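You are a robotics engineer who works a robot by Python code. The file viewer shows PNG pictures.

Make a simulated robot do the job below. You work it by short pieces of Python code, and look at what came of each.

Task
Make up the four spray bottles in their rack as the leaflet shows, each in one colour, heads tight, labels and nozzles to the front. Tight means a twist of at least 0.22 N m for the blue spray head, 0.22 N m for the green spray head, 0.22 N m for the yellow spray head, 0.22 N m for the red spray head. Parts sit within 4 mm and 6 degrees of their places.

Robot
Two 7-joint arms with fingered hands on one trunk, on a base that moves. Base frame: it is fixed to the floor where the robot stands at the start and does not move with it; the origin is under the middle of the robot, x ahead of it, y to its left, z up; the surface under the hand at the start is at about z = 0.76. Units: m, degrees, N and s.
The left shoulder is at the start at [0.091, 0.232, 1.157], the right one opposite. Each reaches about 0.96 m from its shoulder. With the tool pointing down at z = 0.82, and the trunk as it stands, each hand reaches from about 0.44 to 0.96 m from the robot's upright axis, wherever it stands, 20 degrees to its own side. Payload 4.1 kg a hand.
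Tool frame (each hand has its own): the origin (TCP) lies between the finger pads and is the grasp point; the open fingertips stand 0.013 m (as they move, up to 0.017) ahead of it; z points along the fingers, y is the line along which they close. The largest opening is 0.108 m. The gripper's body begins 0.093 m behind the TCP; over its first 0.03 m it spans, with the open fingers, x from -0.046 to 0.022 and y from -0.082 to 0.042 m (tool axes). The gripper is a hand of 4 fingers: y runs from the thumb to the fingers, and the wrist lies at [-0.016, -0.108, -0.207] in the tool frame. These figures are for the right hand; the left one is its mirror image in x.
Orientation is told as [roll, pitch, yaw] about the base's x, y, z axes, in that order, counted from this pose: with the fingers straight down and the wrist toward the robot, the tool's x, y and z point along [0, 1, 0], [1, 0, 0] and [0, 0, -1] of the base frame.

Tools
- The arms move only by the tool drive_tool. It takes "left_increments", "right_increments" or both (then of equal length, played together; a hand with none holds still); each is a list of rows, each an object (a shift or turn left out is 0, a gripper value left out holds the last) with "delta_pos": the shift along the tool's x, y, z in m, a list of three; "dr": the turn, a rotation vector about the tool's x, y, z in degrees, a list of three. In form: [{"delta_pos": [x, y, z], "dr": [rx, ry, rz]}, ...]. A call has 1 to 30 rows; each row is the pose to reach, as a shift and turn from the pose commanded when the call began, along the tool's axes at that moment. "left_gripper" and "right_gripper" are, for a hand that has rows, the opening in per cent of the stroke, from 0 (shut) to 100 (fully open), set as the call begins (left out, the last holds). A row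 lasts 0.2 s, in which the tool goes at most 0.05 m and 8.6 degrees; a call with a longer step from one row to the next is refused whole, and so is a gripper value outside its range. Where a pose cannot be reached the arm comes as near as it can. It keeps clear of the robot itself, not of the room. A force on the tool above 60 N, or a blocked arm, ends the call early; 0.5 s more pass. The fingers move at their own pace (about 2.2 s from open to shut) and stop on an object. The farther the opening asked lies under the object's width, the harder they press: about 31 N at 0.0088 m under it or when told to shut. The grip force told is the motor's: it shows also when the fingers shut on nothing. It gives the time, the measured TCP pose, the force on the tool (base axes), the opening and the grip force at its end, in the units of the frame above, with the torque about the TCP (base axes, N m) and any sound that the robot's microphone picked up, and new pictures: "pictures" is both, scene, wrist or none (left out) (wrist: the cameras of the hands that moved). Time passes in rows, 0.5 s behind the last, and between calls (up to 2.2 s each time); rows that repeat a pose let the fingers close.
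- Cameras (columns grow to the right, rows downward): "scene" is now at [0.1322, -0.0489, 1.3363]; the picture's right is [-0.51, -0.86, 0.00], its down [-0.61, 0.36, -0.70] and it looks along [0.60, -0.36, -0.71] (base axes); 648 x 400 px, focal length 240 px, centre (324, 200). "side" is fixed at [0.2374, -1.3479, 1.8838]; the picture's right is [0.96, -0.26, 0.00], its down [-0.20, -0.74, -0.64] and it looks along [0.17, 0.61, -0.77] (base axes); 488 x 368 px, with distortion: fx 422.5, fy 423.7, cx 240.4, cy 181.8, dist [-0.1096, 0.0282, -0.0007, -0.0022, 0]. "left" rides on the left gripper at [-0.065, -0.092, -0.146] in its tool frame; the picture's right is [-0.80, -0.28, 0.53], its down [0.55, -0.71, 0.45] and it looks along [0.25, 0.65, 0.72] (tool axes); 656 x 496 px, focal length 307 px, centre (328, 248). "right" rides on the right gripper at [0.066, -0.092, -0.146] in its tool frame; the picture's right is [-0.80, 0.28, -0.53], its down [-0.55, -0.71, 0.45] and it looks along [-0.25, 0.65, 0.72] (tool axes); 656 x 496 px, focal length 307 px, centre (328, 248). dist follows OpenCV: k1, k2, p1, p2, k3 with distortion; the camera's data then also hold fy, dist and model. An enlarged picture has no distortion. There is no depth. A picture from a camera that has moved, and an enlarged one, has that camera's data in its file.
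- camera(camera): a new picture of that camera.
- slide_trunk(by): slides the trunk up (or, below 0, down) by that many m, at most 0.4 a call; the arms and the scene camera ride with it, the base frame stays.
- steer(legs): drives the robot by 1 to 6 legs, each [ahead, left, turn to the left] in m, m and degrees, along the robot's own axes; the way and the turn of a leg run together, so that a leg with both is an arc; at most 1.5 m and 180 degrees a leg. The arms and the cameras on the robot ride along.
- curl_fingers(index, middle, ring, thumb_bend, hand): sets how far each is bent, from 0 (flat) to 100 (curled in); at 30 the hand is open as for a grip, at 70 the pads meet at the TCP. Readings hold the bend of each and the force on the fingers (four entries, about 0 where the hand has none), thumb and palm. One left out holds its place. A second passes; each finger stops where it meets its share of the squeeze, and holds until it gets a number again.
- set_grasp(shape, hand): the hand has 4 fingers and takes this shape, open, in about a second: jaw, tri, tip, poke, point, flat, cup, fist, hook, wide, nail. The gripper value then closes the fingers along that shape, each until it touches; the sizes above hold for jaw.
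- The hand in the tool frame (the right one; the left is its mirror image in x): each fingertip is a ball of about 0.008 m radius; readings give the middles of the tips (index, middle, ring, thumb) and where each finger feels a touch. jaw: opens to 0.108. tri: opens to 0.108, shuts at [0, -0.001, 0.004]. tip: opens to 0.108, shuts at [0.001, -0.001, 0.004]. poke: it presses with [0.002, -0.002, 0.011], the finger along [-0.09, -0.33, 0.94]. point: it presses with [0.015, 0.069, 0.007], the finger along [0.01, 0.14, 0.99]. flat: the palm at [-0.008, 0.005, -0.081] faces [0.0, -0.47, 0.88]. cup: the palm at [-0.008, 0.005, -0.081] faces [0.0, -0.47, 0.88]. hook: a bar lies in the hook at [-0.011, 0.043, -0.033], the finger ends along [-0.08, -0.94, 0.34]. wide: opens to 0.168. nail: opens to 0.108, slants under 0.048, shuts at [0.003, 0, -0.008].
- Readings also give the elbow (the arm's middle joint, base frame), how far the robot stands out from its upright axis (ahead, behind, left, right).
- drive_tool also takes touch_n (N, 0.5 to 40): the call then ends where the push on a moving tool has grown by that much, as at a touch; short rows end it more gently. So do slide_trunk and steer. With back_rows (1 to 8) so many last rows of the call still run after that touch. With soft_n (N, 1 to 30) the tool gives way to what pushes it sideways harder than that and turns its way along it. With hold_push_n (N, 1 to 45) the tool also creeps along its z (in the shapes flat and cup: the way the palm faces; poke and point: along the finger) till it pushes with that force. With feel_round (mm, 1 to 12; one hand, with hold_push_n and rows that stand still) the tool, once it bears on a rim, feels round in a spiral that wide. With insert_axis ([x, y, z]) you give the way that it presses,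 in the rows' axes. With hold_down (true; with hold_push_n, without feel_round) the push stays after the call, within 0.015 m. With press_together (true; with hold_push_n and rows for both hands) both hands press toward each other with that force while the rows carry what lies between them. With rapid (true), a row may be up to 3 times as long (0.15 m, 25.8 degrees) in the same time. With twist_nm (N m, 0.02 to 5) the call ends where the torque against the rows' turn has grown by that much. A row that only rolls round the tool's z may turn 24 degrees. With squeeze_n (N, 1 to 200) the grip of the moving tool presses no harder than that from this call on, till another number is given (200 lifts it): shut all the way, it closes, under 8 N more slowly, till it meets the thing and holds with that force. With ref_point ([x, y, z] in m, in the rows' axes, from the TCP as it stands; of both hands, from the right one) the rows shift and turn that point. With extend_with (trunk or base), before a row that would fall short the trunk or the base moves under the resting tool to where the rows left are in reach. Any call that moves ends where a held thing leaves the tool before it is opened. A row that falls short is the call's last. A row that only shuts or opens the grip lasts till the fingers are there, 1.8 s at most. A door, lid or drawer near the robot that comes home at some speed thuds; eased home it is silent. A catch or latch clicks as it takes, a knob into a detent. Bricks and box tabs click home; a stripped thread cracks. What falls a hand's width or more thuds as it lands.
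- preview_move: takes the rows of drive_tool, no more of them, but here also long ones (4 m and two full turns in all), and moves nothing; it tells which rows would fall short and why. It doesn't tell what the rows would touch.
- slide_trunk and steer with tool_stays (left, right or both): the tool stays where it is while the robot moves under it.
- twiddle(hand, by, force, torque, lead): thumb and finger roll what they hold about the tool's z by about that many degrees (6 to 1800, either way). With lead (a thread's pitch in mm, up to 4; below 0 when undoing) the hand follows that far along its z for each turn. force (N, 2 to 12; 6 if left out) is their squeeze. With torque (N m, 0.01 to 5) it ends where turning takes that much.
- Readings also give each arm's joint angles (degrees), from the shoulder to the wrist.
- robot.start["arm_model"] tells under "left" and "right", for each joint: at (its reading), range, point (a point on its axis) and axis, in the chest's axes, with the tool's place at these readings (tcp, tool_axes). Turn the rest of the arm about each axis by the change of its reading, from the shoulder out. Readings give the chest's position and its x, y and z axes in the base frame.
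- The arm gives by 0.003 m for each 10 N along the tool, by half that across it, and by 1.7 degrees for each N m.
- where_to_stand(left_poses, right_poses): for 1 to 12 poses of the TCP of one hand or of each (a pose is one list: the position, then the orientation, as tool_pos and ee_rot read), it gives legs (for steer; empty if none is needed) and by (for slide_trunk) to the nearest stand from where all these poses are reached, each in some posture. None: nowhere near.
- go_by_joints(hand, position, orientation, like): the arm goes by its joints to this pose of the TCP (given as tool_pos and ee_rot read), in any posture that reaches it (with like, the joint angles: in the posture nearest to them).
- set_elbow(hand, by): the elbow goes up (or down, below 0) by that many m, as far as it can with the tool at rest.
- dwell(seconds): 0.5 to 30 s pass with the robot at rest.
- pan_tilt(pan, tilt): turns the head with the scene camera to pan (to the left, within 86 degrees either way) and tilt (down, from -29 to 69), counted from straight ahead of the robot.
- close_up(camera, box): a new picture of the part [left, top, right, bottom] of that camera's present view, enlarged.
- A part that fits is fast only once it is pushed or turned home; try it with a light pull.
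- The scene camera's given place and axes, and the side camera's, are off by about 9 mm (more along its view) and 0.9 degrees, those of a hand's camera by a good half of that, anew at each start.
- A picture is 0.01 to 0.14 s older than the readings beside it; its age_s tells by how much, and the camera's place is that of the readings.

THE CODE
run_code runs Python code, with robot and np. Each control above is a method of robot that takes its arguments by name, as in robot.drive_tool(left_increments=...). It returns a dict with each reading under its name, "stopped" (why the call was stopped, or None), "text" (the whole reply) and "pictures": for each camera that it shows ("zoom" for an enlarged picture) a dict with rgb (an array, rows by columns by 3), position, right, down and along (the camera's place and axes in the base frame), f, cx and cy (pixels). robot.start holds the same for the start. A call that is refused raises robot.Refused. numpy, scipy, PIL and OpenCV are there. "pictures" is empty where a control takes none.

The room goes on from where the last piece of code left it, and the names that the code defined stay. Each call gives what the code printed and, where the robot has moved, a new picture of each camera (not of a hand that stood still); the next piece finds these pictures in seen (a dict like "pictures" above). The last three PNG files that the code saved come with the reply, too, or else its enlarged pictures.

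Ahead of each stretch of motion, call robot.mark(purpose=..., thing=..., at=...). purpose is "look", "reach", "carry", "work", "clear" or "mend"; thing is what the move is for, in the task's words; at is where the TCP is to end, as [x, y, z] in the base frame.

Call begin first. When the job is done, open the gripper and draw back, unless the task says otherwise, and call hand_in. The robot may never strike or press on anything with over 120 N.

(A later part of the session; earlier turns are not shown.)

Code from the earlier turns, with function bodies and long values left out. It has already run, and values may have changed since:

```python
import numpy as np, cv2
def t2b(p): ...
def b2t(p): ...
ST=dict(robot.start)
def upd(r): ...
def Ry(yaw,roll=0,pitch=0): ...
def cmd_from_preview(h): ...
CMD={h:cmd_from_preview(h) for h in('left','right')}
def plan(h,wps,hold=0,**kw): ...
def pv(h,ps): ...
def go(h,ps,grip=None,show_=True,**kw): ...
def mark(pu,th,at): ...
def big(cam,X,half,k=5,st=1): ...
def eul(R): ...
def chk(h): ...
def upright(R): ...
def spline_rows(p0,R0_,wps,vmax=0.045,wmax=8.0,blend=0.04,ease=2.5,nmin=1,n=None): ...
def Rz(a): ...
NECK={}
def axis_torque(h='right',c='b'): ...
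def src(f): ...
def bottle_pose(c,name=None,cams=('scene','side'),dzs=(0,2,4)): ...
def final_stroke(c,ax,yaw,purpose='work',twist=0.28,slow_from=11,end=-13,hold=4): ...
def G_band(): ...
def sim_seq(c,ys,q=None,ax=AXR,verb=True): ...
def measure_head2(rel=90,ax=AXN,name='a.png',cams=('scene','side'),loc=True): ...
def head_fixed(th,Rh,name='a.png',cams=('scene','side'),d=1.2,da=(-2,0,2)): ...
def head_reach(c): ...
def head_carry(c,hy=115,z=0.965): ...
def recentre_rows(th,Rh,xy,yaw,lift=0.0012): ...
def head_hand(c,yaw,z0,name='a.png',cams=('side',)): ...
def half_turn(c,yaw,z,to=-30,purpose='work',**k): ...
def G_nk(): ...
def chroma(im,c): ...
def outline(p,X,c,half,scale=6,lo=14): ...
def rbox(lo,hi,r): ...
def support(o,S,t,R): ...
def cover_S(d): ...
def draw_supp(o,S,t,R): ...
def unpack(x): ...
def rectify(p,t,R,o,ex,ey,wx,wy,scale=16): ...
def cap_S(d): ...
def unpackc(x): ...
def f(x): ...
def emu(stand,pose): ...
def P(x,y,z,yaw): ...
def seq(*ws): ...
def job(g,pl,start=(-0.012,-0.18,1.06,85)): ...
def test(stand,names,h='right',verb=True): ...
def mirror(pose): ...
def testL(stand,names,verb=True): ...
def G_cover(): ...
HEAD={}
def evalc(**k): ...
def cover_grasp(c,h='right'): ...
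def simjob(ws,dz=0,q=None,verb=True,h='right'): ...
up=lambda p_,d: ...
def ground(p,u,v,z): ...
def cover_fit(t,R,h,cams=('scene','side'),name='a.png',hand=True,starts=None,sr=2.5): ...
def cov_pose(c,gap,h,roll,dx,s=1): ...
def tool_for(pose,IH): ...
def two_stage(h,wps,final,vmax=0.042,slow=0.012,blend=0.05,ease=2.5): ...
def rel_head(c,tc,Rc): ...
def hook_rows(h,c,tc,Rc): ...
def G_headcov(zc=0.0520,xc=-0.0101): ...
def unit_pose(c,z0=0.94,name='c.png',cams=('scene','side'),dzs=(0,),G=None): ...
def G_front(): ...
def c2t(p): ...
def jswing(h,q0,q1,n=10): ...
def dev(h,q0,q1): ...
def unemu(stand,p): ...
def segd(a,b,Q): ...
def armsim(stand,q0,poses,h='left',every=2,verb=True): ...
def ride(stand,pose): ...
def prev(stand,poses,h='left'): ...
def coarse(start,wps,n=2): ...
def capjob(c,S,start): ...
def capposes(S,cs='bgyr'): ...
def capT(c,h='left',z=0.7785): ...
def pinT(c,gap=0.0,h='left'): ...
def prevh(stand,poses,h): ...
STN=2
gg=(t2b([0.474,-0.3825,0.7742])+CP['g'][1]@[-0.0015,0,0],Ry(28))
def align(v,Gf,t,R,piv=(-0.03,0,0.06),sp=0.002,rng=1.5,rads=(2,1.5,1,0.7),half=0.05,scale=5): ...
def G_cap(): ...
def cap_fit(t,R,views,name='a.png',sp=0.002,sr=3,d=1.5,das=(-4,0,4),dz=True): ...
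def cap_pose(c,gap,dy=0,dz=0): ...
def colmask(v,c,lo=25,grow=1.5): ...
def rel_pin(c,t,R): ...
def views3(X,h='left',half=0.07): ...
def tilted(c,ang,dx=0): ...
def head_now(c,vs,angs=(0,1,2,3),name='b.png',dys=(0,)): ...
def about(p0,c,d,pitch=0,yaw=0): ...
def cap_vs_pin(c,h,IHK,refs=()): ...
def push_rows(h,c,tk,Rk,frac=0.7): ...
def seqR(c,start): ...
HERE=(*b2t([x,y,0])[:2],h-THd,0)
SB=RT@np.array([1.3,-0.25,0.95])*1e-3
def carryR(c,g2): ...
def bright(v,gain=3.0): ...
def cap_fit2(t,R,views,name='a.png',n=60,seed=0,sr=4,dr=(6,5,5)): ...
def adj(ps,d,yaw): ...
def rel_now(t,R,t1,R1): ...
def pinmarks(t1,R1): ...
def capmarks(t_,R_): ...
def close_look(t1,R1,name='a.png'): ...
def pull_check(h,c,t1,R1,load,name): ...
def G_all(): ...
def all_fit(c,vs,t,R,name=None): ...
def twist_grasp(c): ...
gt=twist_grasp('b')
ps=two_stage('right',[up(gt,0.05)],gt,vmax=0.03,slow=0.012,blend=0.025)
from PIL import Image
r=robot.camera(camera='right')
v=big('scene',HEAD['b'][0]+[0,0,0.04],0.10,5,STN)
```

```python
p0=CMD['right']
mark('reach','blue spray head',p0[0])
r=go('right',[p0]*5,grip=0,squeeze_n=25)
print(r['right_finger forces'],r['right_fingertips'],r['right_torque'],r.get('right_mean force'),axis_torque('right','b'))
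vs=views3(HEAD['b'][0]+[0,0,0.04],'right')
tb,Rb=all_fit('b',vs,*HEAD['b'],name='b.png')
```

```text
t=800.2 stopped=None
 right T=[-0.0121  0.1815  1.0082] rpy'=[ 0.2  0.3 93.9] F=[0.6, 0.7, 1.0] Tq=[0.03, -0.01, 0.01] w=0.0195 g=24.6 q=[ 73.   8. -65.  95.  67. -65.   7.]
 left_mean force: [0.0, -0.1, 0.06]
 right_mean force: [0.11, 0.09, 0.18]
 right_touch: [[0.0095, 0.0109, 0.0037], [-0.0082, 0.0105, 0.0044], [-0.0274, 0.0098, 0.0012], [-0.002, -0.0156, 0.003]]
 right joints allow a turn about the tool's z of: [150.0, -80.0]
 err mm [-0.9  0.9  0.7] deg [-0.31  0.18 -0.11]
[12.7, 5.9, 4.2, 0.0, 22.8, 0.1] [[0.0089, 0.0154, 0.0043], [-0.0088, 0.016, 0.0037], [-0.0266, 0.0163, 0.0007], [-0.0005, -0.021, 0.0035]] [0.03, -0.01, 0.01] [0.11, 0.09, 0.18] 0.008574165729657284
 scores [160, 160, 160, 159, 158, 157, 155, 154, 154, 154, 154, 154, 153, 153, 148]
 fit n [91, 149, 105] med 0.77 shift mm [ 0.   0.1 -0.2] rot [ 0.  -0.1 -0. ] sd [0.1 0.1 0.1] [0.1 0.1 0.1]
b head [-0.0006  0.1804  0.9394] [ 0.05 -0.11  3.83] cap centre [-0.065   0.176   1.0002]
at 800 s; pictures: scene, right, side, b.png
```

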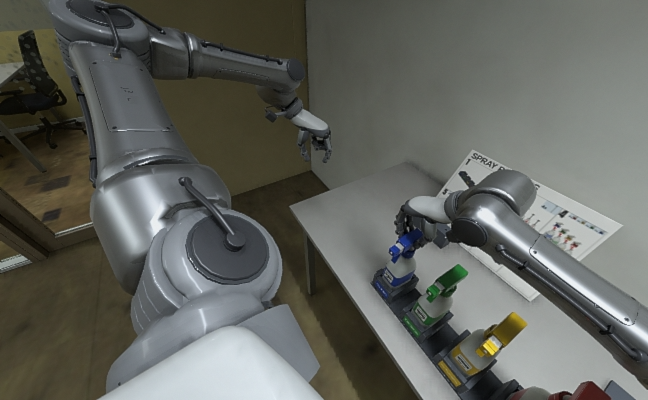

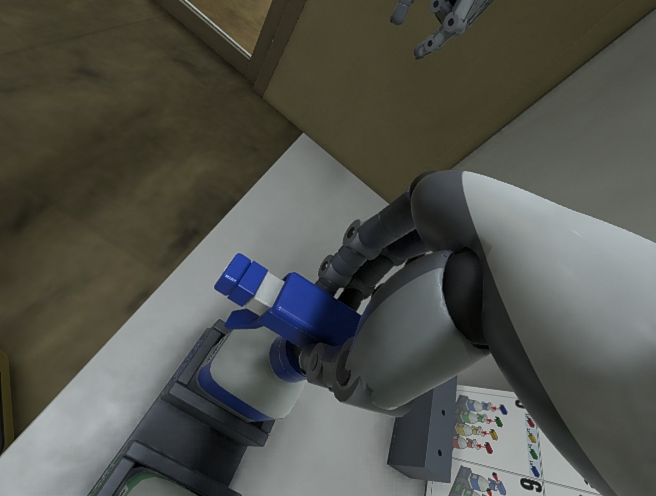

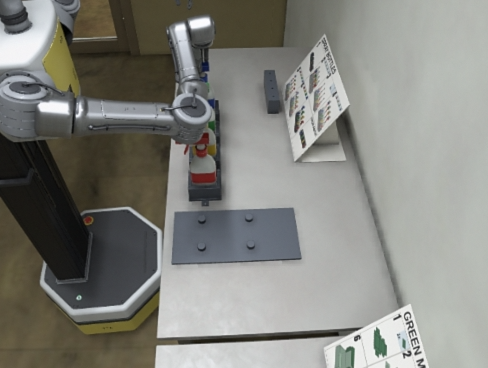

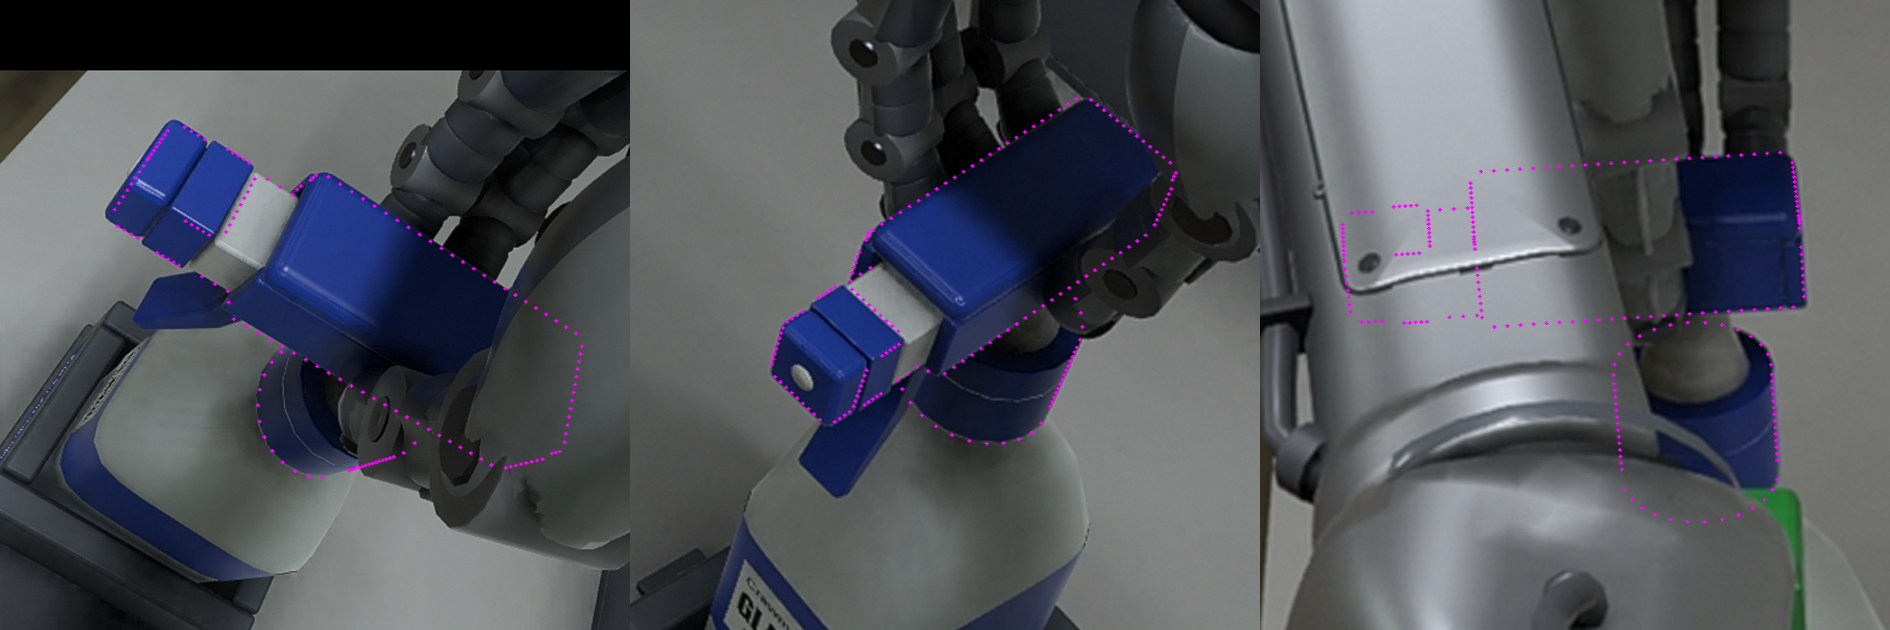

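```python
p0b=CMD['right'];cb=HEAD['b'][0].copy()
ps=[about(p0b,cb,[0,0,0],0,-a) for a in(0.8,1.8,2.8,3.7,4.4,5,5,5,5)]
mark('work','blue spray head',ps[-1][0])
r=go('right',ps,twist_nm=0.38)
print(r['right_finger forces'],r['right_torque'],r.get('right_mean force'),axis_torque('right','b'),r.get('heard'))
vs=views3(HEAD['b'][0]+[0,0,0.04],'right')
tb,Rb=all_fit('b',vs,tb,Rb,name='b.png')
_=bottle_pose('b',cams=('scene',))
```

```text
t=803.7 stopped=None
 right T=[-0.0118  0.1812  1.0081] rpy'=[ 0.4  0.2 89.5] F=[-0.2, 1.9, 3.1] Tq=[0.03, 0.0, 0.33] w=0.0187 g=25.1 q=[ 72.   8. -65.  97.  63. -65.  13.]
 left_mean force: [0.05, 0.13, -0.39]
 right_mean force: [0.06, 1.66, 2.54]
 right_touch: [[0.0087, 0.01, 0.0039], [-0.01, 0.011, 0.0035], [-0.0272, 0.0124, -0.0007], [-0.0004, -0.0161, 0.0024]]
 right joints allow a turn about the tool's z of: [140.0, -90.0]
 err mm [-0.6 -0.3  0.6] deg [-0.19  0.4   0.49]
[11.3, 7.8, 4.9, 0.0, 22.4, 0.0] [0.03, 0.0, 0.33] [0.06, 1.66, 2.54] 0.3112647376748738 None
 scores [150, 150, 150, 149, 149, 149, 149, 148, 148, 148, 148, 147, 147, 147, 147]
 fit n [99, 149, 122] med 0.90 shift mm [ 0.1  0.1 -0.3] rot [ 0.  -0.1  0. ] sd [0.1 0.1 0.1] [0.1 0.1 0.1]
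b head [-0.0003  0.1799  0.939 ] [ 0.02 -0.24  3.36] cap centre [-0.0649  0.1761  0.9997]
bottle b band centre [0.0003 0.1799 0.8578] dz 2.1 [ 0.32 -0.13 -1.77]
at 804 s; pictures: scene, right, side, b.png
```

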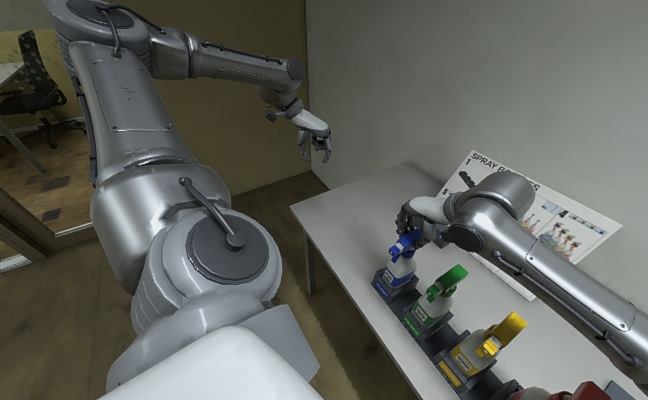

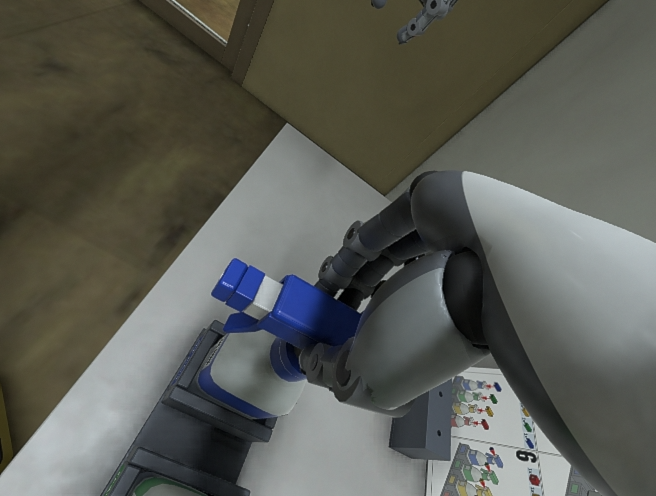

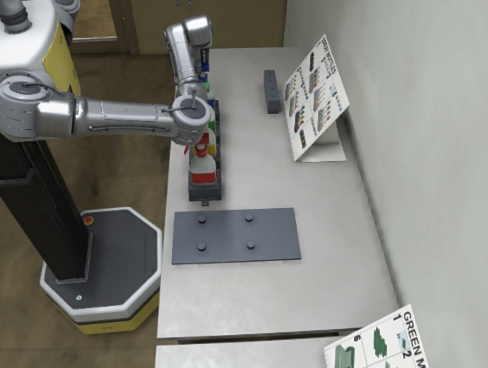

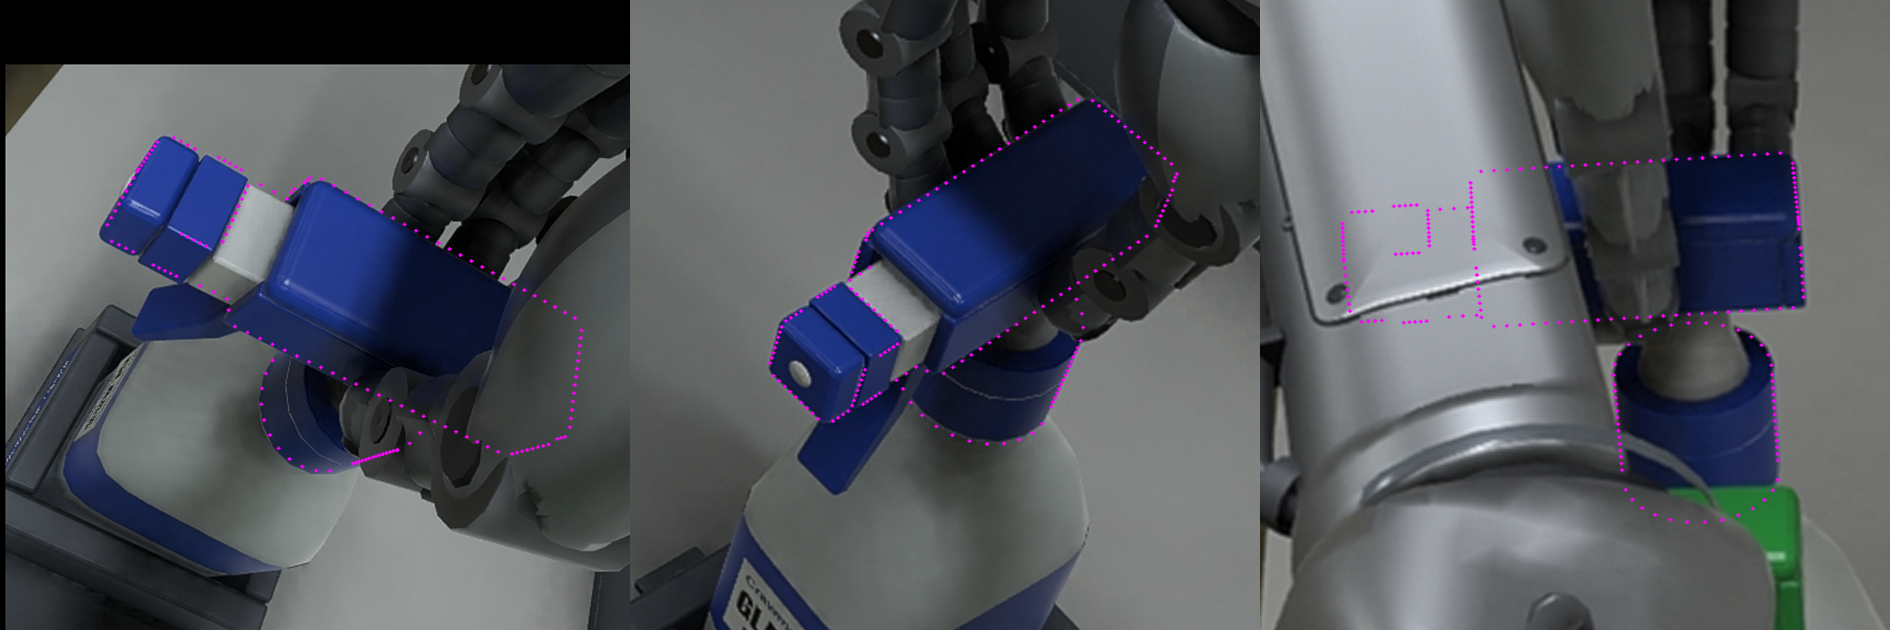

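```python
ps=[about(p0b,cb,[0,0,0],0,-a) for a in(5.6,6.2,6.8,7.3,7.7,8,8,8,8)]
r=go('right',ps,twist_nm=0.16)
print(r['right_finger forces'],r['right_torque'],r.get('right_mean force'),axis_torque('right','b'),r.get('heard'))
vs=views3(HEAD['b'][0]+[0,0,0.04],'right')
tb,Rb=all_fit('b',vs,tb,Rb,name='b.png')
_=bottle_pose('b',cams=('scene',))
```

```text
t=806.4 stopped=None
 right T=[-0.0115  0.1818  1.0077] rpy'=[ 0.2 -0.1 86.9] F=[0.5, -0.6, 0.4] Tq=[-0.04, 0.01, 0.39] w=0.0186 g=24.7 q=[ 72.   7. -66.  97.  61. -66.  16.]
 left_mean force: [-0.25, 0.35, 0.19]
 right_mean force: [-0.26, -0.11, 0.61]
 right_touch: [[0.0099, 0.0101, 0.0048], [-0.0099, 0.0114, 0.004], [-0.0267, 0.0132, 0.0005], [-0.0006, -0.0158, 0.0029]]
 right joints allow a turn about the tool's z of: [140.0, -90.0]
 err mm [-0.4 -0.2  0.2] deg [0.11 0.19 0.89]
[10.0, 8.0, 4.8, 0.1, 22.8, 0.0] [-0.04, 0.01, 0.39] [-0.26, -0.11, 0.61] 0.39216710101931 None
 scores [177, 176, 176, 176, 175, 175, 174, 174, 174, 173, 173, 173, 172, 172, 146]
 fit n [106, 149, 140] med 0.83 shift mm [ 0.   0.1 -0.3] rot [-0. -0.  0.] sd [0.1 0.1 0.1] [0.1 0.1 0.1]
b head [0.0001 0.1809 0.9391] [ 0.02 -0.09  2.38] cap centre [-0.0644  0.1782  1.    ]
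bottle b band centre [0.0002 0.1802 0.858 ] dz 2.3 [ 0.11 -0.14 -1.88]
at 806 s; pictures: scene, side, b.png
```

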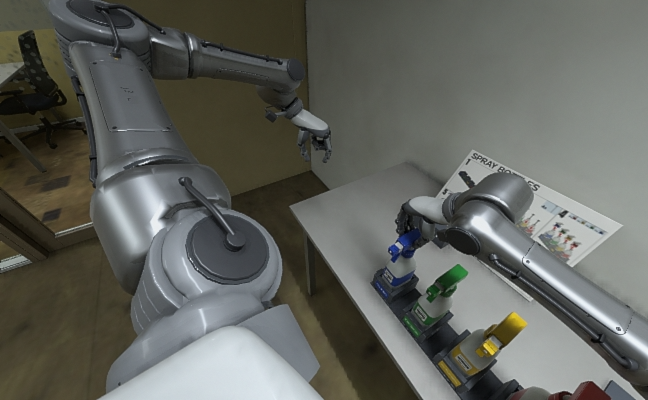

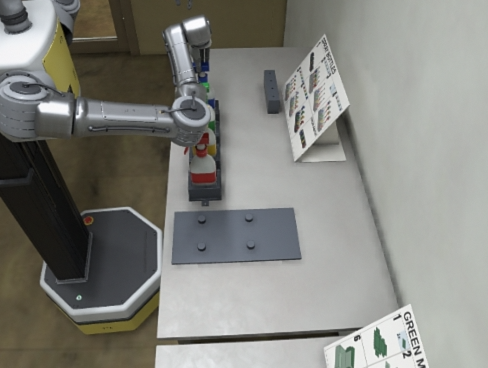

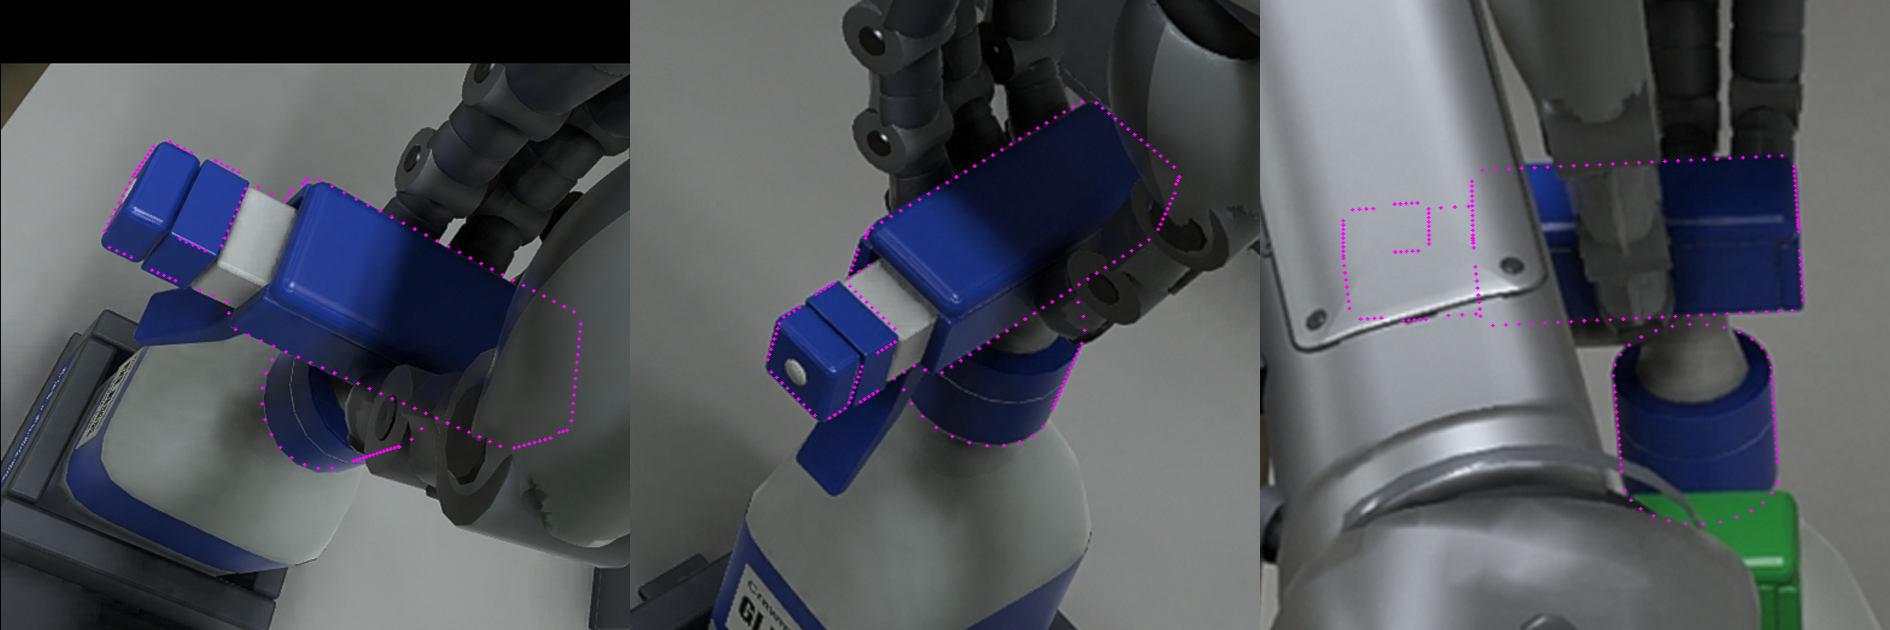

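```python
ps=[about(p0b,cb,[0,0,0],0,-a) for a in(8.4,8.8,9.2,9.5,9.7,9.7,9.7,9.7)]
r=go('right',ps,twist_nm=0.09)
print(r['right_finger forces'],r['right_torque'],r.get('right_mean force'),axis_torque('right','b'),r.get('heard'))
vs=views3(HEAD['b'][0]+[0,0,0.04],'right')
tb,Rb=all_fit('b',vs,tb,Rb,name='b.png')
_=bottle_pose('b',cams=('scene',))
```

```text
t=809.6 stopped=None
 right T=[-0.0114  0.1813  1.0079] rpy'=[ 0.1  0.3 85.1] F=[0.1, 1.4, 0.8] Tq=[0.02, 0.04, 0.49] w=0.0186 g=25.3 q=[ 72.   7. -66.  98.  59. -66.  19.]
 left_mean force: [0.03, 0.0, -0.04]
 right_mean force: [0.17, 1.32, -0.12]
 right_touch: [[0.0087, 0.0102, 0.0038], [-0.0095, 0.0122, 0.0047], [-0.0281, 0.0131, -0.0001], [-0.0004, -0.0162, 0.0033]]
 right joints allow a turn about the tool's z of: [140.0, -90.0]
 err mm [-0.3 -1.1  0.4] deg [-0.29  0.13  0.79]
[10.5, 8.5, 5.1, 0.0, 22.4, 0.0] [0.02, 0.04, 0.49] [0.17, 1.32, -0.12] 0.47522904439665076 None
 scores [193, 192, 192, 192, 192, 192, 191, 191, 191, 191, 191, 191, 190, 190, 190]
 fit n [110, 148, 138] med 0.74 shift mm [-0.   0.  -0.1] rot [-0.  -0.1 -0. ] sd [0.1 0.1 0.1] [0.1 0.1 0.1]
b head [-0.0002  0.1803  0.9395] [-0.08 -0.26  1.22] cap centre [-0.0648  0.179   1.0002]
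bottle b band centre [0.0005 0.1802 0.8578] dz 2.0 [ 0.18 -0.1  -1.88]
at 810 s; pictures: scene, side, b.png
```

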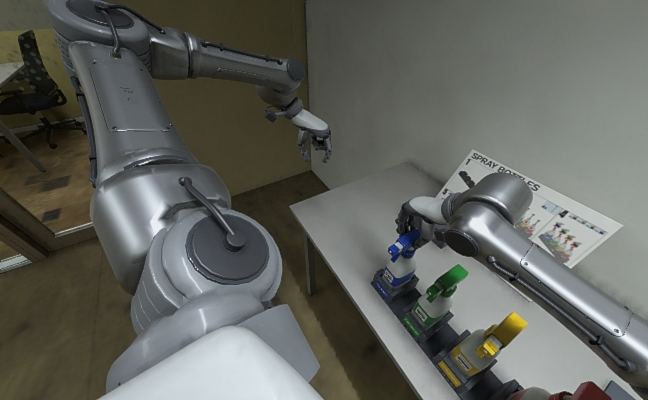

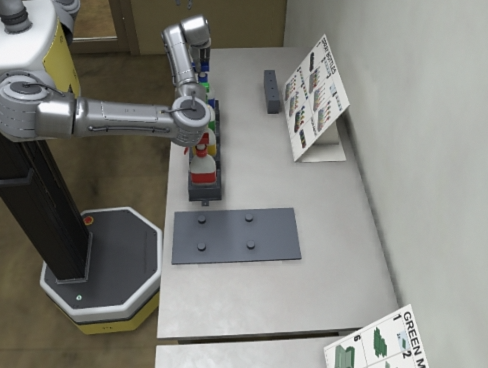

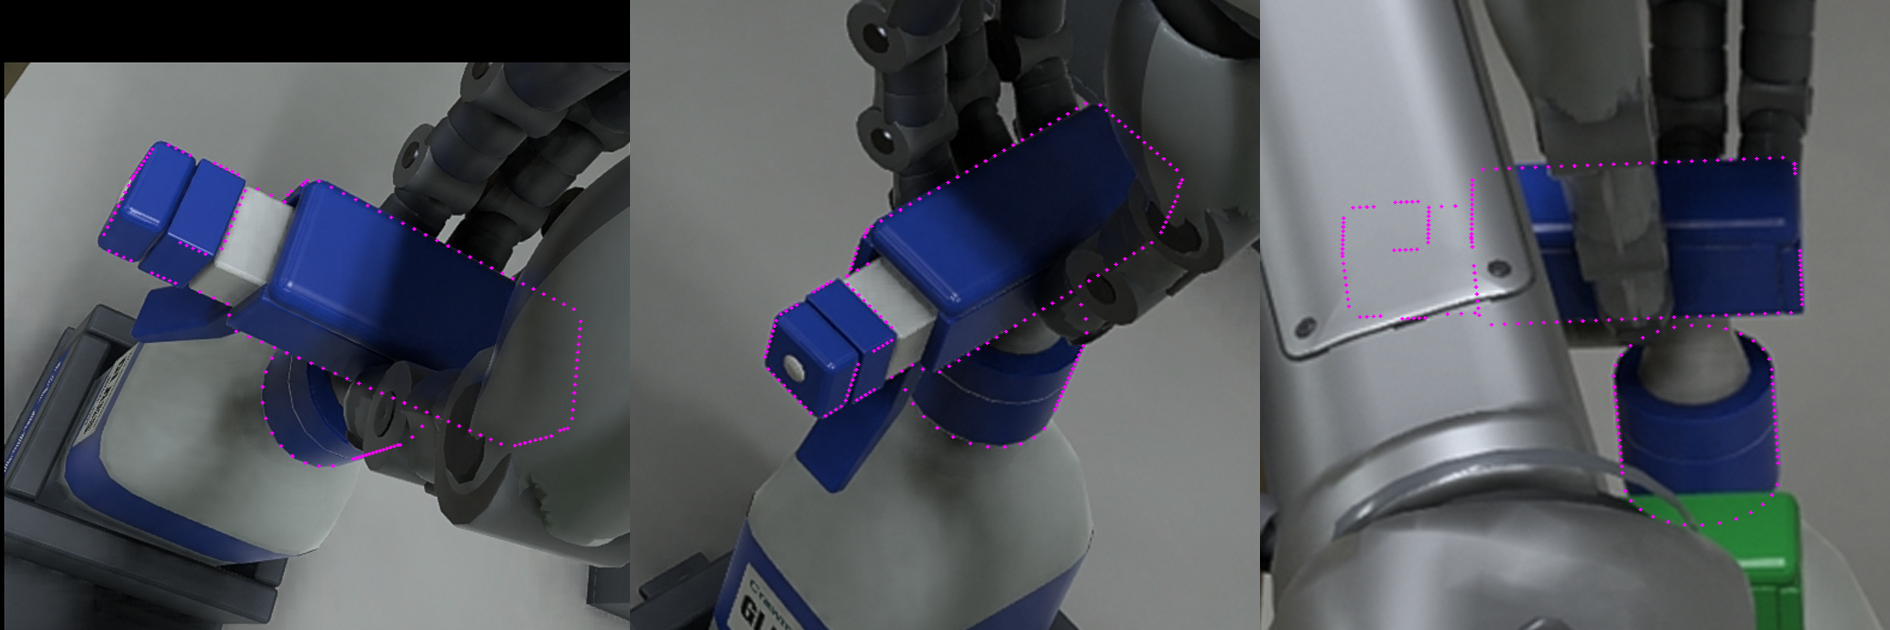

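```python
HEAD['b']=(tb,Rb)
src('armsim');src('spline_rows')
for c in 'gyr':
    print(c,b2t(HEAD[c][0]),eul(HEAD[c][1]),b2t(twist_grasp(c)[0]))
gg=twist_grasp('g');pb=CMD['right']
def hop(a,b,h=0.052):
    return [up(a,0.030),(a[0]*0.8+b[0]*0.2+[0,0,h],b[1]),(a[0]*0.2+b[0]*0.8+[0,0,h],b[1]),up(b,0.030),b]
ps=plan('right',hop(pb,gg))
for p_ in ps:print(b2t(p_[0]).round(4))
pv('right',ps)
```

```text
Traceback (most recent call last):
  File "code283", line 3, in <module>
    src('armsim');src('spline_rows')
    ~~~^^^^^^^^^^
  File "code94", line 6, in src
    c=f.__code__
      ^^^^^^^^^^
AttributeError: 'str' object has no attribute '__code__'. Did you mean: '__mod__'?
at 810 s; pictures: none, as the robot has not moved
```

```python
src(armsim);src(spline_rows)
for c in 'gyr':
    print(c,b2t(HEAD[c][0]),eul(HEAD[c][1]),b2t(twist_grasp(c)[0]))
gg=twist_grasp('g');pb=CMD['right']
def hop(a,b,h=0.052):
    return [up(a,0.030),(a[0]*0.8+b[0]*0.2+[0,0,h],b[1]),(a[0]*0.2+b[0]*0.8+[0,0,h],b[1]),up(b,0.030),b]
ps=plan('right',hop(pb,gg))
for p_ in ps:print(b2t(p_[0]).round(4))
pv('right',ps)
```

```text
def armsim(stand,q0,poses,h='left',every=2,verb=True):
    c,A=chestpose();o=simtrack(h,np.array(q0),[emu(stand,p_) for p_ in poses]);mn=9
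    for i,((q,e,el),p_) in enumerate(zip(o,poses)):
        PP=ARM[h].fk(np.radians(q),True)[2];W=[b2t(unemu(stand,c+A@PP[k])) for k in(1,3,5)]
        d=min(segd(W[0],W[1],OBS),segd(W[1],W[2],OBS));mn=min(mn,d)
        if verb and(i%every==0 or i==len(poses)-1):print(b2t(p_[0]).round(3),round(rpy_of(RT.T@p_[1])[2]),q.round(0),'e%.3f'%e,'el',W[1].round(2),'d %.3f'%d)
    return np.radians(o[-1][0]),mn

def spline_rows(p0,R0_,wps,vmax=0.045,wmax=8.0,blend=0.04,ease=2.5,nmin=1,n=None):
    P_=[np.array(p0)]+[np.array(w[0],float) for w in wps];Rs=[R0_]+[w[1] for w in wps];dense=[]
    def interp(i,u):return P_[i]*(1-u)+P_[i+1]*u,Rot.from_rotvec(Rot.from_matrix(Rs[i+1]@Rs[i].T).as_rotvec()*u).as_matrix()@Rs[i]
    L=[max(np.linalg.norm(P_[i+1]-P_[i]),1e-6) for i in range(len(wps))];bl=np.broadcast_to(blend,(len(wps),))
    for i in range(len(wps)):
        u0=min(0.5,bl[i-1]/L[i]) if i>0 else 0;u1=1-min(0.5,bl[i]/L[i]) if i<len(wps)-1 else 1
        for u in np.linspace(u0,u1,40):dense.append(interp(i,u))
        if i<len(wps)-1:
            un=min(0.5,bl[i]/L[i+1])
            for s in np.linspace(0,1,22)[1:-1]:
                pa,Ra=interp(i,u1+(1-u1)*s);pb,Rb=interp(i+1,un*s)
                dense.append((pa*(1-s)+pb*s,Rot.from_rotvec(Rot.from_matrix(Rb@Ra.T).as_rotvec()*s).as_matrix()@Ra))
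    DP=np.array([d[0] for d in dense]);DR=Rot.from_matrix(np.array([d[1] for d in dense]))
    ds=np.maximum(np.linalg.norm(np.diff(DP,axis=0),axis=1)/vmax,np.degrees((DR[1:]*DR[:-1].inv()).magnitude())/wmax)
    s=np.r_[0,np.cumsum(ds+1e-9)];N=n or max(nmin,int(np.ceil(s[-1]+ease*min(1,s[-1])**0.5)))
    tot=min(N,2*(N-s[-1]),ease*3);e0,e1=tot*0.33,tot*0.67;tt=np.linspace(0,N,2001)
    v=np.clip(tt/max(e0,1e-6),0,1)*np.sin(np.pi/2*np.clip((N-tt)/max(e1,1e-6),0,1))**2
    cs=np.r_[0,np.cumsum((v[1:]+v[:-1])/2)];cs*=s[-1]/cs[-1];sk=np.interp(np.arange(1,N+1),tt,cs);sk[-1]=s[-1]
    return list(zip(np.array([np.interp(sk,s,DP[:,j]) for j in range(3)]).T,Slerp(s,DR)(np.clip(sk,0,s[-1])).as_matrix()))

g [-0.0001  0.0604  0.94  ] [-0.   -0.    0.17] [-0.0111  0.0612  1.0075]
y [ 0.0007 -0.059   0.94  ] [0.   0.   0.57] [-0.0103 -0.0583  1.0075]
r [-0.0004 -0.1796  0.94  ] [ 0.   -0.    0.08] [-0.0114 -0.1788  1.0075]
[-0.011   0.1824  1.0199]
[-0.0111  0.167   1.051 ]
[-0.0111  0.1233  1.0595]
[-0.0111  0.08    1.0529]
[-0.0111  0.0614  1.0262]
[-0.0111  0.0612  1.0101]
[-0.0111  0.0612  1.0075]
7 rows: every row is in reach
at 810 s; pictures: scene, side
```

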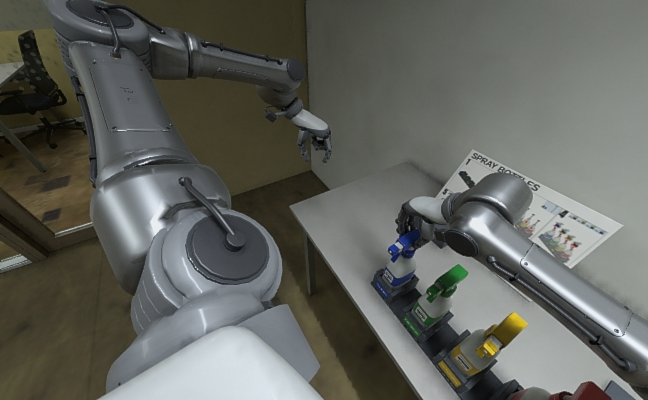

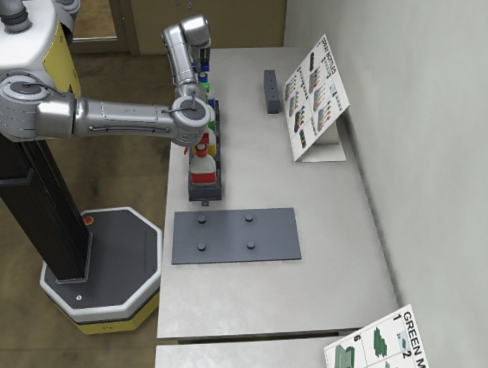

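```python
gy_,gr_=twist_grasp('y'),twist_grasp('r')
def hop(a,b,h=0.055):
    return [up(a,0.040),(a[0]*0.8+b[0]*0.2+[0,0,h],b[1]),(a[0]*0.2+b[0]*0.8+[0,0,h],b[1]),up(b,0.040),b]
ch=spline_rows(*pb,hop(pb,gg))+spline_rows(*gg,hop(gg,gy_))+spline_rows(*gy_,hop(gy_,gr_))
q,mn=armsim(HERE,np.radians(ST['right_joint angles']),ch,'right',every=2)
pv('right',ch)
```

```text
[-0.011  0.182  1.017] 84 [ 72.   8. -65.  98.  60. -67.  19.] e0.000 el [-0.03 -0.26  1.15] d 0.157
[-0.011  0.141  1.062] 90 [ 74.  14. -60. 104.  69. -70.  13.] e0.000 el [-0.01 -0.3   1.18] d 0.194
[-0.011  0.064  1.044] 91 [ 68.  24. -59. 115.  69. -70.  12.] e0.000 el [-0.02 -0.37  1.16] d 0.196
[-0.011  0.061  1.009] 91 [ 65.  23. -62. 115.  66. -68.  11.] e0.000 el [-0.03 -0.38  1.14] d 0.170
[-0.011  0.061  1.021] 91 [ 66.  24. -61. 115.  67. -69.  11.] e0.000 el [-0.02 -0.38  1.14] d 0.179
[-0.011  0.004  1.062] 91 [ 66.  32. -56. 123.  74. -71.  11.] e0.000 el [-0.02 -0.43  1.17] d 0.226
[-0.01  -0.058  1.029] 91 [ 59.  40. -55. 128.  74. -69.   6.] e0.000 el [-0.05 -0.49  1.15] d 0.216
[-0.01  -0.058  1.007] 91 [ 57.  39. -56. 127.  72. -68.   5.] e0.000 el [-0.06 -0.49  1.13] d 0.197
[-0.01  -0.071  1.056] 91 [ 61.  42. -52. 130.  78. -70.   6.] e0.000 el [-0.05 -0.5   1.17] d 0.243
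[-0.011 -0.16   1.058] 91 [ 55.  55. -46. 135.  86. -68.  -2.] e0.000 el [-0.1  -0.59  1.18] d 0.270
[-0.011 -0.179  1.011] 91 [ 49.  57. -48. 135.  82. -66.  -6.] e0.000 el [-0.12 -0.6   1.16] d 0.234
[-0.011 -0.179  1.007] 91 [ 48.  57. -48. 135.  82. -66.  -6.] e0.000 el [-0.12 -0.6   1.16] d 0.231
22 rows: every row is in reach
at 810 s; pictures: scene, side
```

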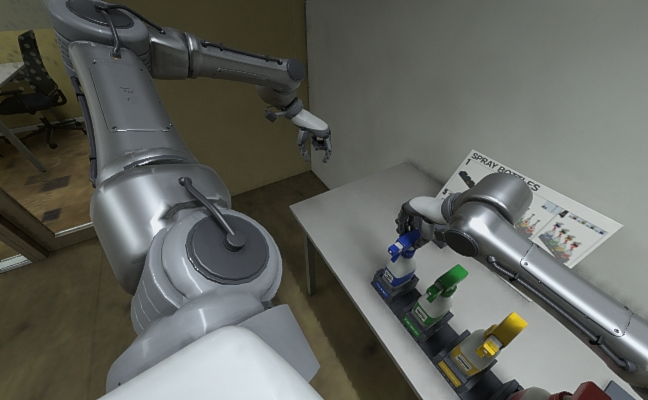

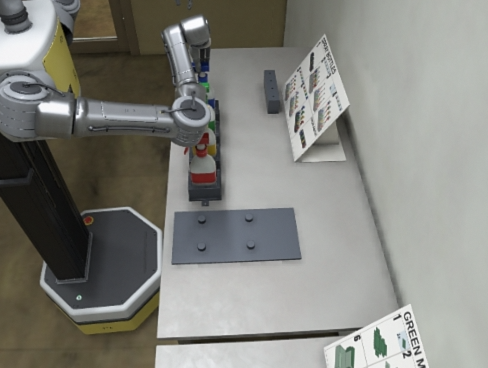

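```python
rel=[about(p0b,cb,[0,0,0],0,-a) for a in(8.5,7,5.5,4.5)]
mark('clear','blue spray head',up(rel[-1],0.04)[0])
r=go('right',rel,grip=46)
print(r['right_finger forces'],r.get('heard'))
assert r['right_width']>0.045 and max(r['right_finger forces'])<1
ps=plan('right',hop(CMD['right'],gg),vmax=0.028,blend=0.025)
mark('reach','green spray head',gg[0])
r=go('right',ps)
print(r['right_finger forces'],r.get('heard'))
vs=views3(HEAD['g'][0]+[0,0,0.04],'right')
tg,Rg=all_fit('g',vs,*HEAD['g'],name='g.png')
_=bottle_pose('g',cams=('scene',))
vs=views3(HEAD['b'][0]+[0,0,0.04],'right')
tb,Rb=all_fit('b',vs[1:],tb,Rb,name='b.png')
_=bottle_pose('b',cams=('scene',))
```

```text
t=811.6 stopped=None
 right T=[-0.0094  0.1807  1.0078] rpy'=[ 0.1  0.1 89.4] F=[0.8, -0.6, 0.2] Tq=[0.07, -0.04, -0.01] w=0.0492 g=0.0 q=[ 72.   8. -65.  97.  63. -65.  13.]
 right joints allow a turn about the tool's z of: [140.0, -80.0]
 err mm [ 1.8 -0.7  0.3] deg [-0.1   0.1  -0.11]
[0.1, 0.0, 0.1, 0.0, 0.1, 0.0] None
t=813.8 stopped=None
 right T=[-0.0126  0.0596  1.0065] rpy'=[ 0.1  0.  90.7] F=[0.6, -0.2, 0.7] Tq=[-0.04, -0.03, 0.0] w=0.0491 g=0.1 q=[ 66.  24. -63. 115.  65. -68.  12.]
 right joints allow a turn about the tool's z of: [140.0, -190.0]
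 err mm [-1.4 -1.6 -1. ] deg [-0.    0.1   0.02]
[0.0, 0.0, 0.1, 0.0, 0.0, 0.0] None
 scores [178, 177, 177, 177, 177, 176, 176, 176, 175, 174, 172, 169, 167, 161, 156]
 fit n [59, 167, 124] med 0.64 shift mm [ 0.   0.  -0.1] rot [-0.  -0.1 -0. ] sd [0.1 0.1 0.1] [0.1 0.1 0.1]
g head [-0.0001  0.0605  0.9397] [ 0.   -0.2   0.07] cap centre [-0.0647  0.0604  1.0005]
bottle g band centre [0.0006 0.0603 0.8571] dz 1.4 [ 0.02 -0.09 -1.81]
 scores [112, 111, 110, 110, 110, 110, 110, 109, 109, 109, 109, 109, 108, 108, 108]
 fit n [173, 75] med 0.69 shift mm [ 0.2  0.1 -0.2] rot [ 0.1 -0.1 -0. ] sd [0.1 0.1 0.2] [0.1 0.1 0.1]
b head [-0.      0.1808  0.9397] [ 0.11 -0.19  1.74] cap centre [-0.0646  0.1787  1.0005]
bottle b band centre [0.0004 0.1804 0.8577] dz 2.0 [ 0.11 -0.12 -1.47]
at 814 s; pictures: scene, right, side, g.png, b.png
```

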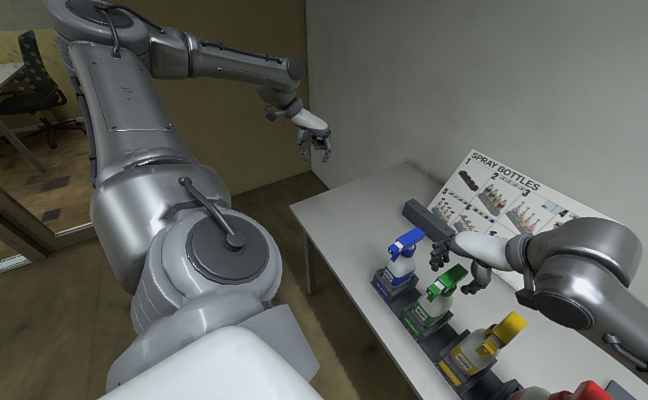

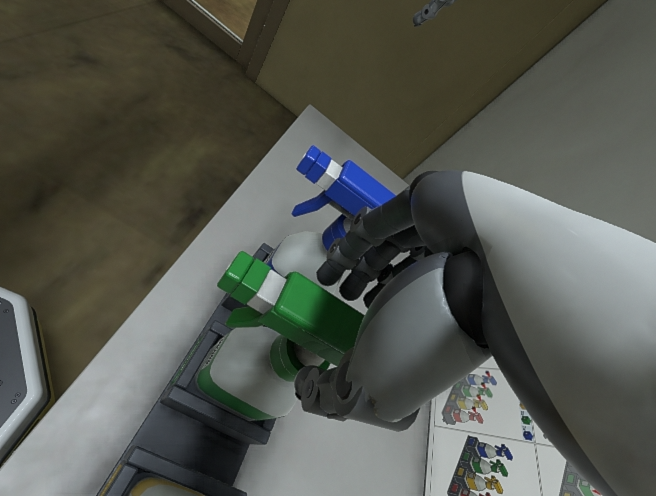

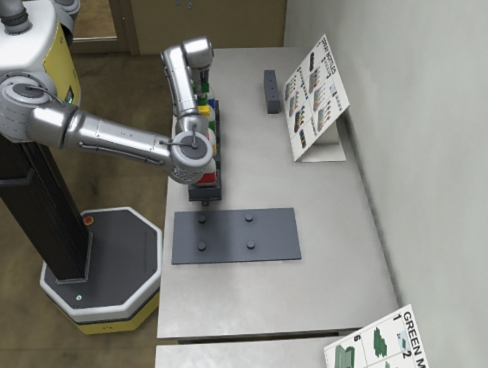

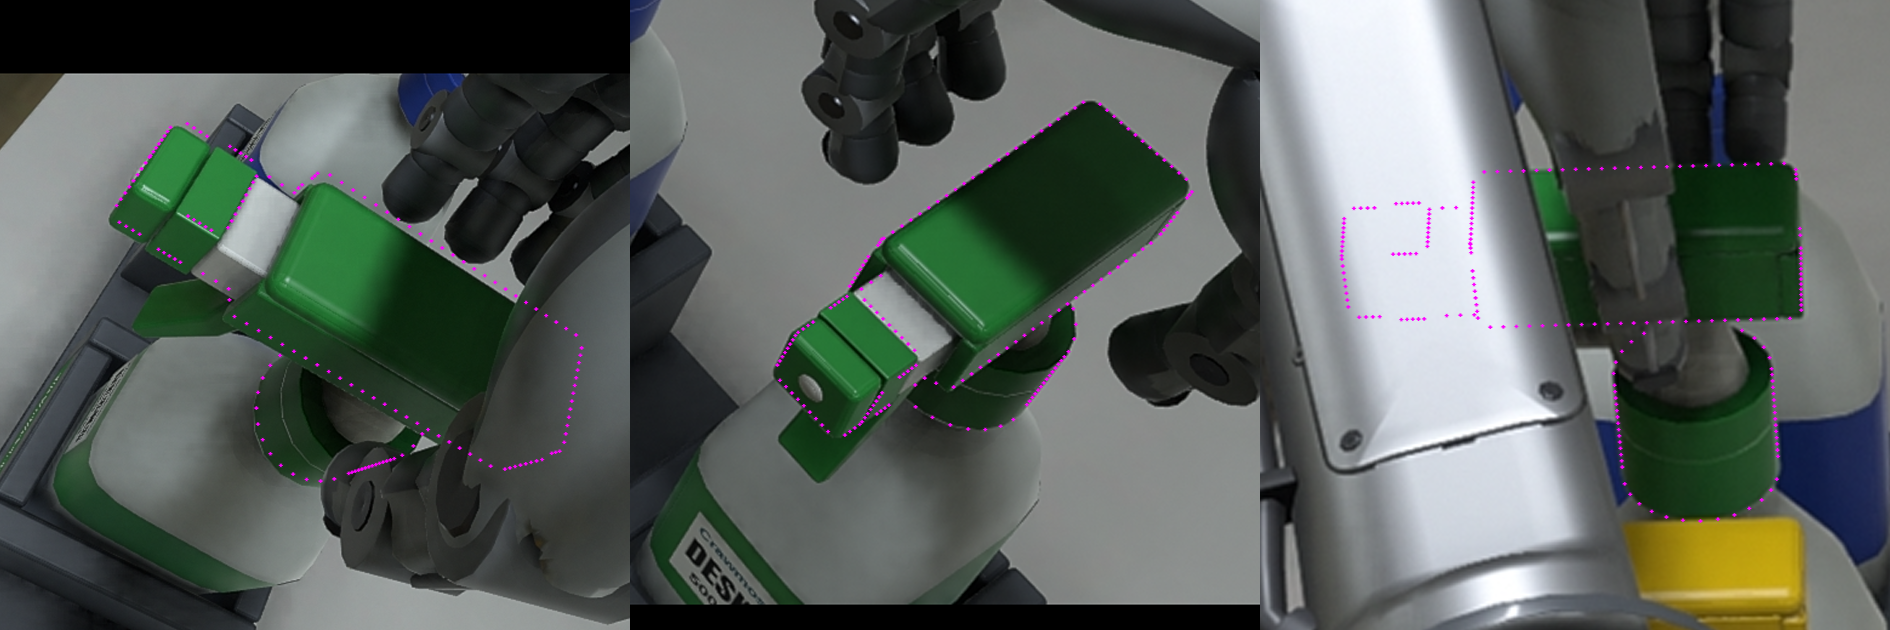

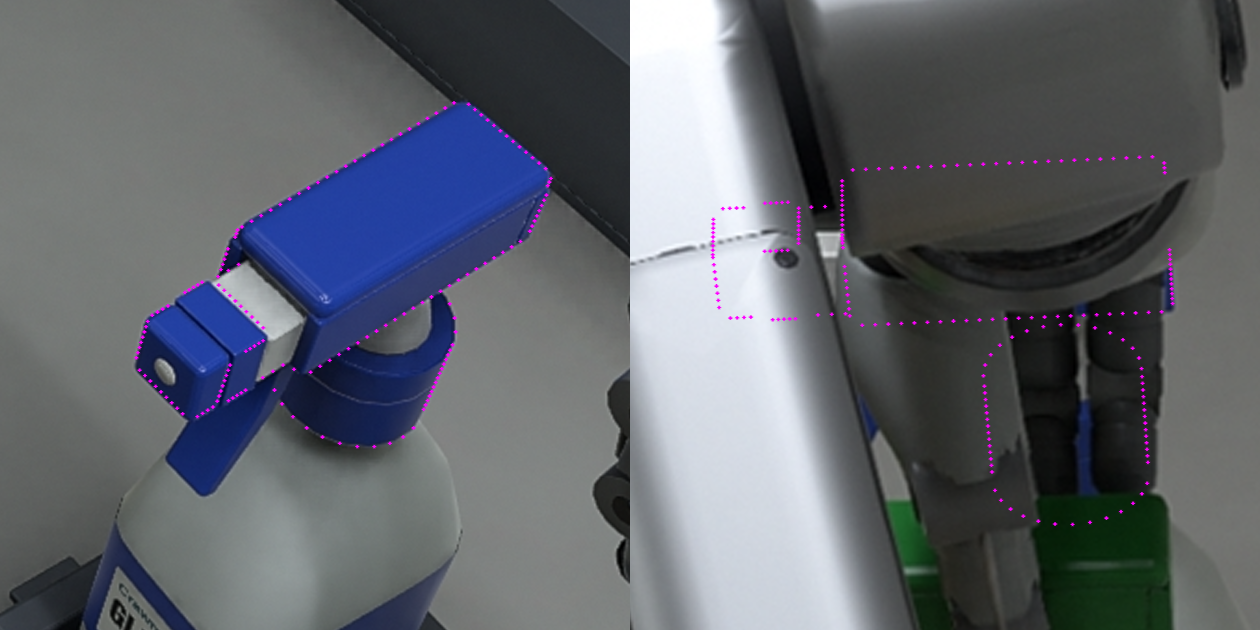

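```python
def retwist(c,angs,guard):
    p0=CMD['right'];cc=HEAD[c][0].copy();nm={'g':'green','y':'yellow','r':'red'}[c]+' spray head'
    mark('reach',nm,p0[0])
    r=go('right',[p0]*4,grip=0,squeeze_n=25)
    print(r['right_finger forces'],axis_torque('right',c))
    assert r['right_gripper_force']>15 and 0.015<r['right_width']<0.025
    ps=[about(p0,cc,[0,0,0],0,-a) for a in angs]
    mark('work',nm,ps[-1][0])
    r=go('right',ps,twist_nm=guard)
    print(r['right_finger forces'],r['right_torque'],r.get('right_mean force'),'axis torque',axis_torque('right',c),r.get('heard'))
    vs=views3(HEAD[c][0]+[0,0,0.04],'right')
    t,R=all_fit(c,vs[1:],*HEAD[c],name=c+'.png');bottle_pose(c,cams=('scene',))
    return p0,cc,t,R
p0g,cg,tg,Rg=retwist('g',(0.9,2,3.1,4.1,4.9,5.5,5.5,5.5),0.38)
```

```text
t=815.9 stopped=None
 right T=[-0.0125  0.06    1.0064] rpy'=[ 0.   0.  90.9] F=[-0.2, 0.8, 0.4] Tq=[0.01, 0.01, 0.14] w=0.0194 g=24.7 q=[ 66.  24. -63. 115.  66. -67.  12.]
 left_mean force: [-0.03, 0.06, -0.13]
 right_mean force: [-0.15, 0.13, 0.45]
 right_touch: [[0.0075, 0.0097, 0.0033], [-0.0098, 0.0105, 0.0038], [-0.0285, 0.0101, 0.0007], [-0.0011, -0.0171, 0.003]]
 right joints allow a turn about the tool's z of: [140.0, -190.0]
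 err mm [-1.4 -1.2 -1.1] deg [0.   0.   0.22]
[13.7, 5.9, 5.4, 0.1, 24.3, 0.1] 0.13876107095313395
t=818.8 stopped=None
 right T=[-0.0112  0.0628  1.0083] rpy'=[ 0.3  0.1 85.8] F=[0.5, 0.6, -0.3] Tq=[-0.01, 0.03, 0.42] w=0.0177 g=24.8 q=[ 65.  23. -63. 116.  61. -69.  18.]
 left_mean force: [-0.04, -0.15, 0.19]
 right_mean force: [0.29, 1.19, 0.39]
 right_touch: [[0.0081, 0.0093, 0.0036], [-0.0101, 0.0104, 0.004], [-0.0277, 0.0115, 0.0013], [-0.0014, -0.0165, 0.0031]]
 right joints allow a turn about the tool's z of: [140.0, -190.0]
 err mm [-0.2  0.6  0.8] deg [-0.08  0.31  0.62]
[11.9, 7.1, 4.7, 0.1, 22.5, 0.0] [-0.01, 0.03, 0.42] [0.29, 1.19, 0.39] axis torque 0.4061032774802215 None
 scores [136, 136, 136, 135, 135, 135, 135, 135, 134, 134, 134, 134, 133, 133, 129]
 fit n [154, 133] med 0.72 shift mm [-0.   0.  -0.1] rot [ 0.  -0.1 -0.1] sd [0.1 0.1 0.1] [0.1 0.1 0.1]
g head [-0.0008  0.0603  0.9398] [ 0.03 -0.27 -0.33] cap centre [-0.0655  0.0606  1.0005]
bottle g band centre [0.0005 0.0603 0.8568] dz 1.0 [ 0.1  -0.25 -1.95]
at 819 s; pictures: scene, right, side, g.png
```

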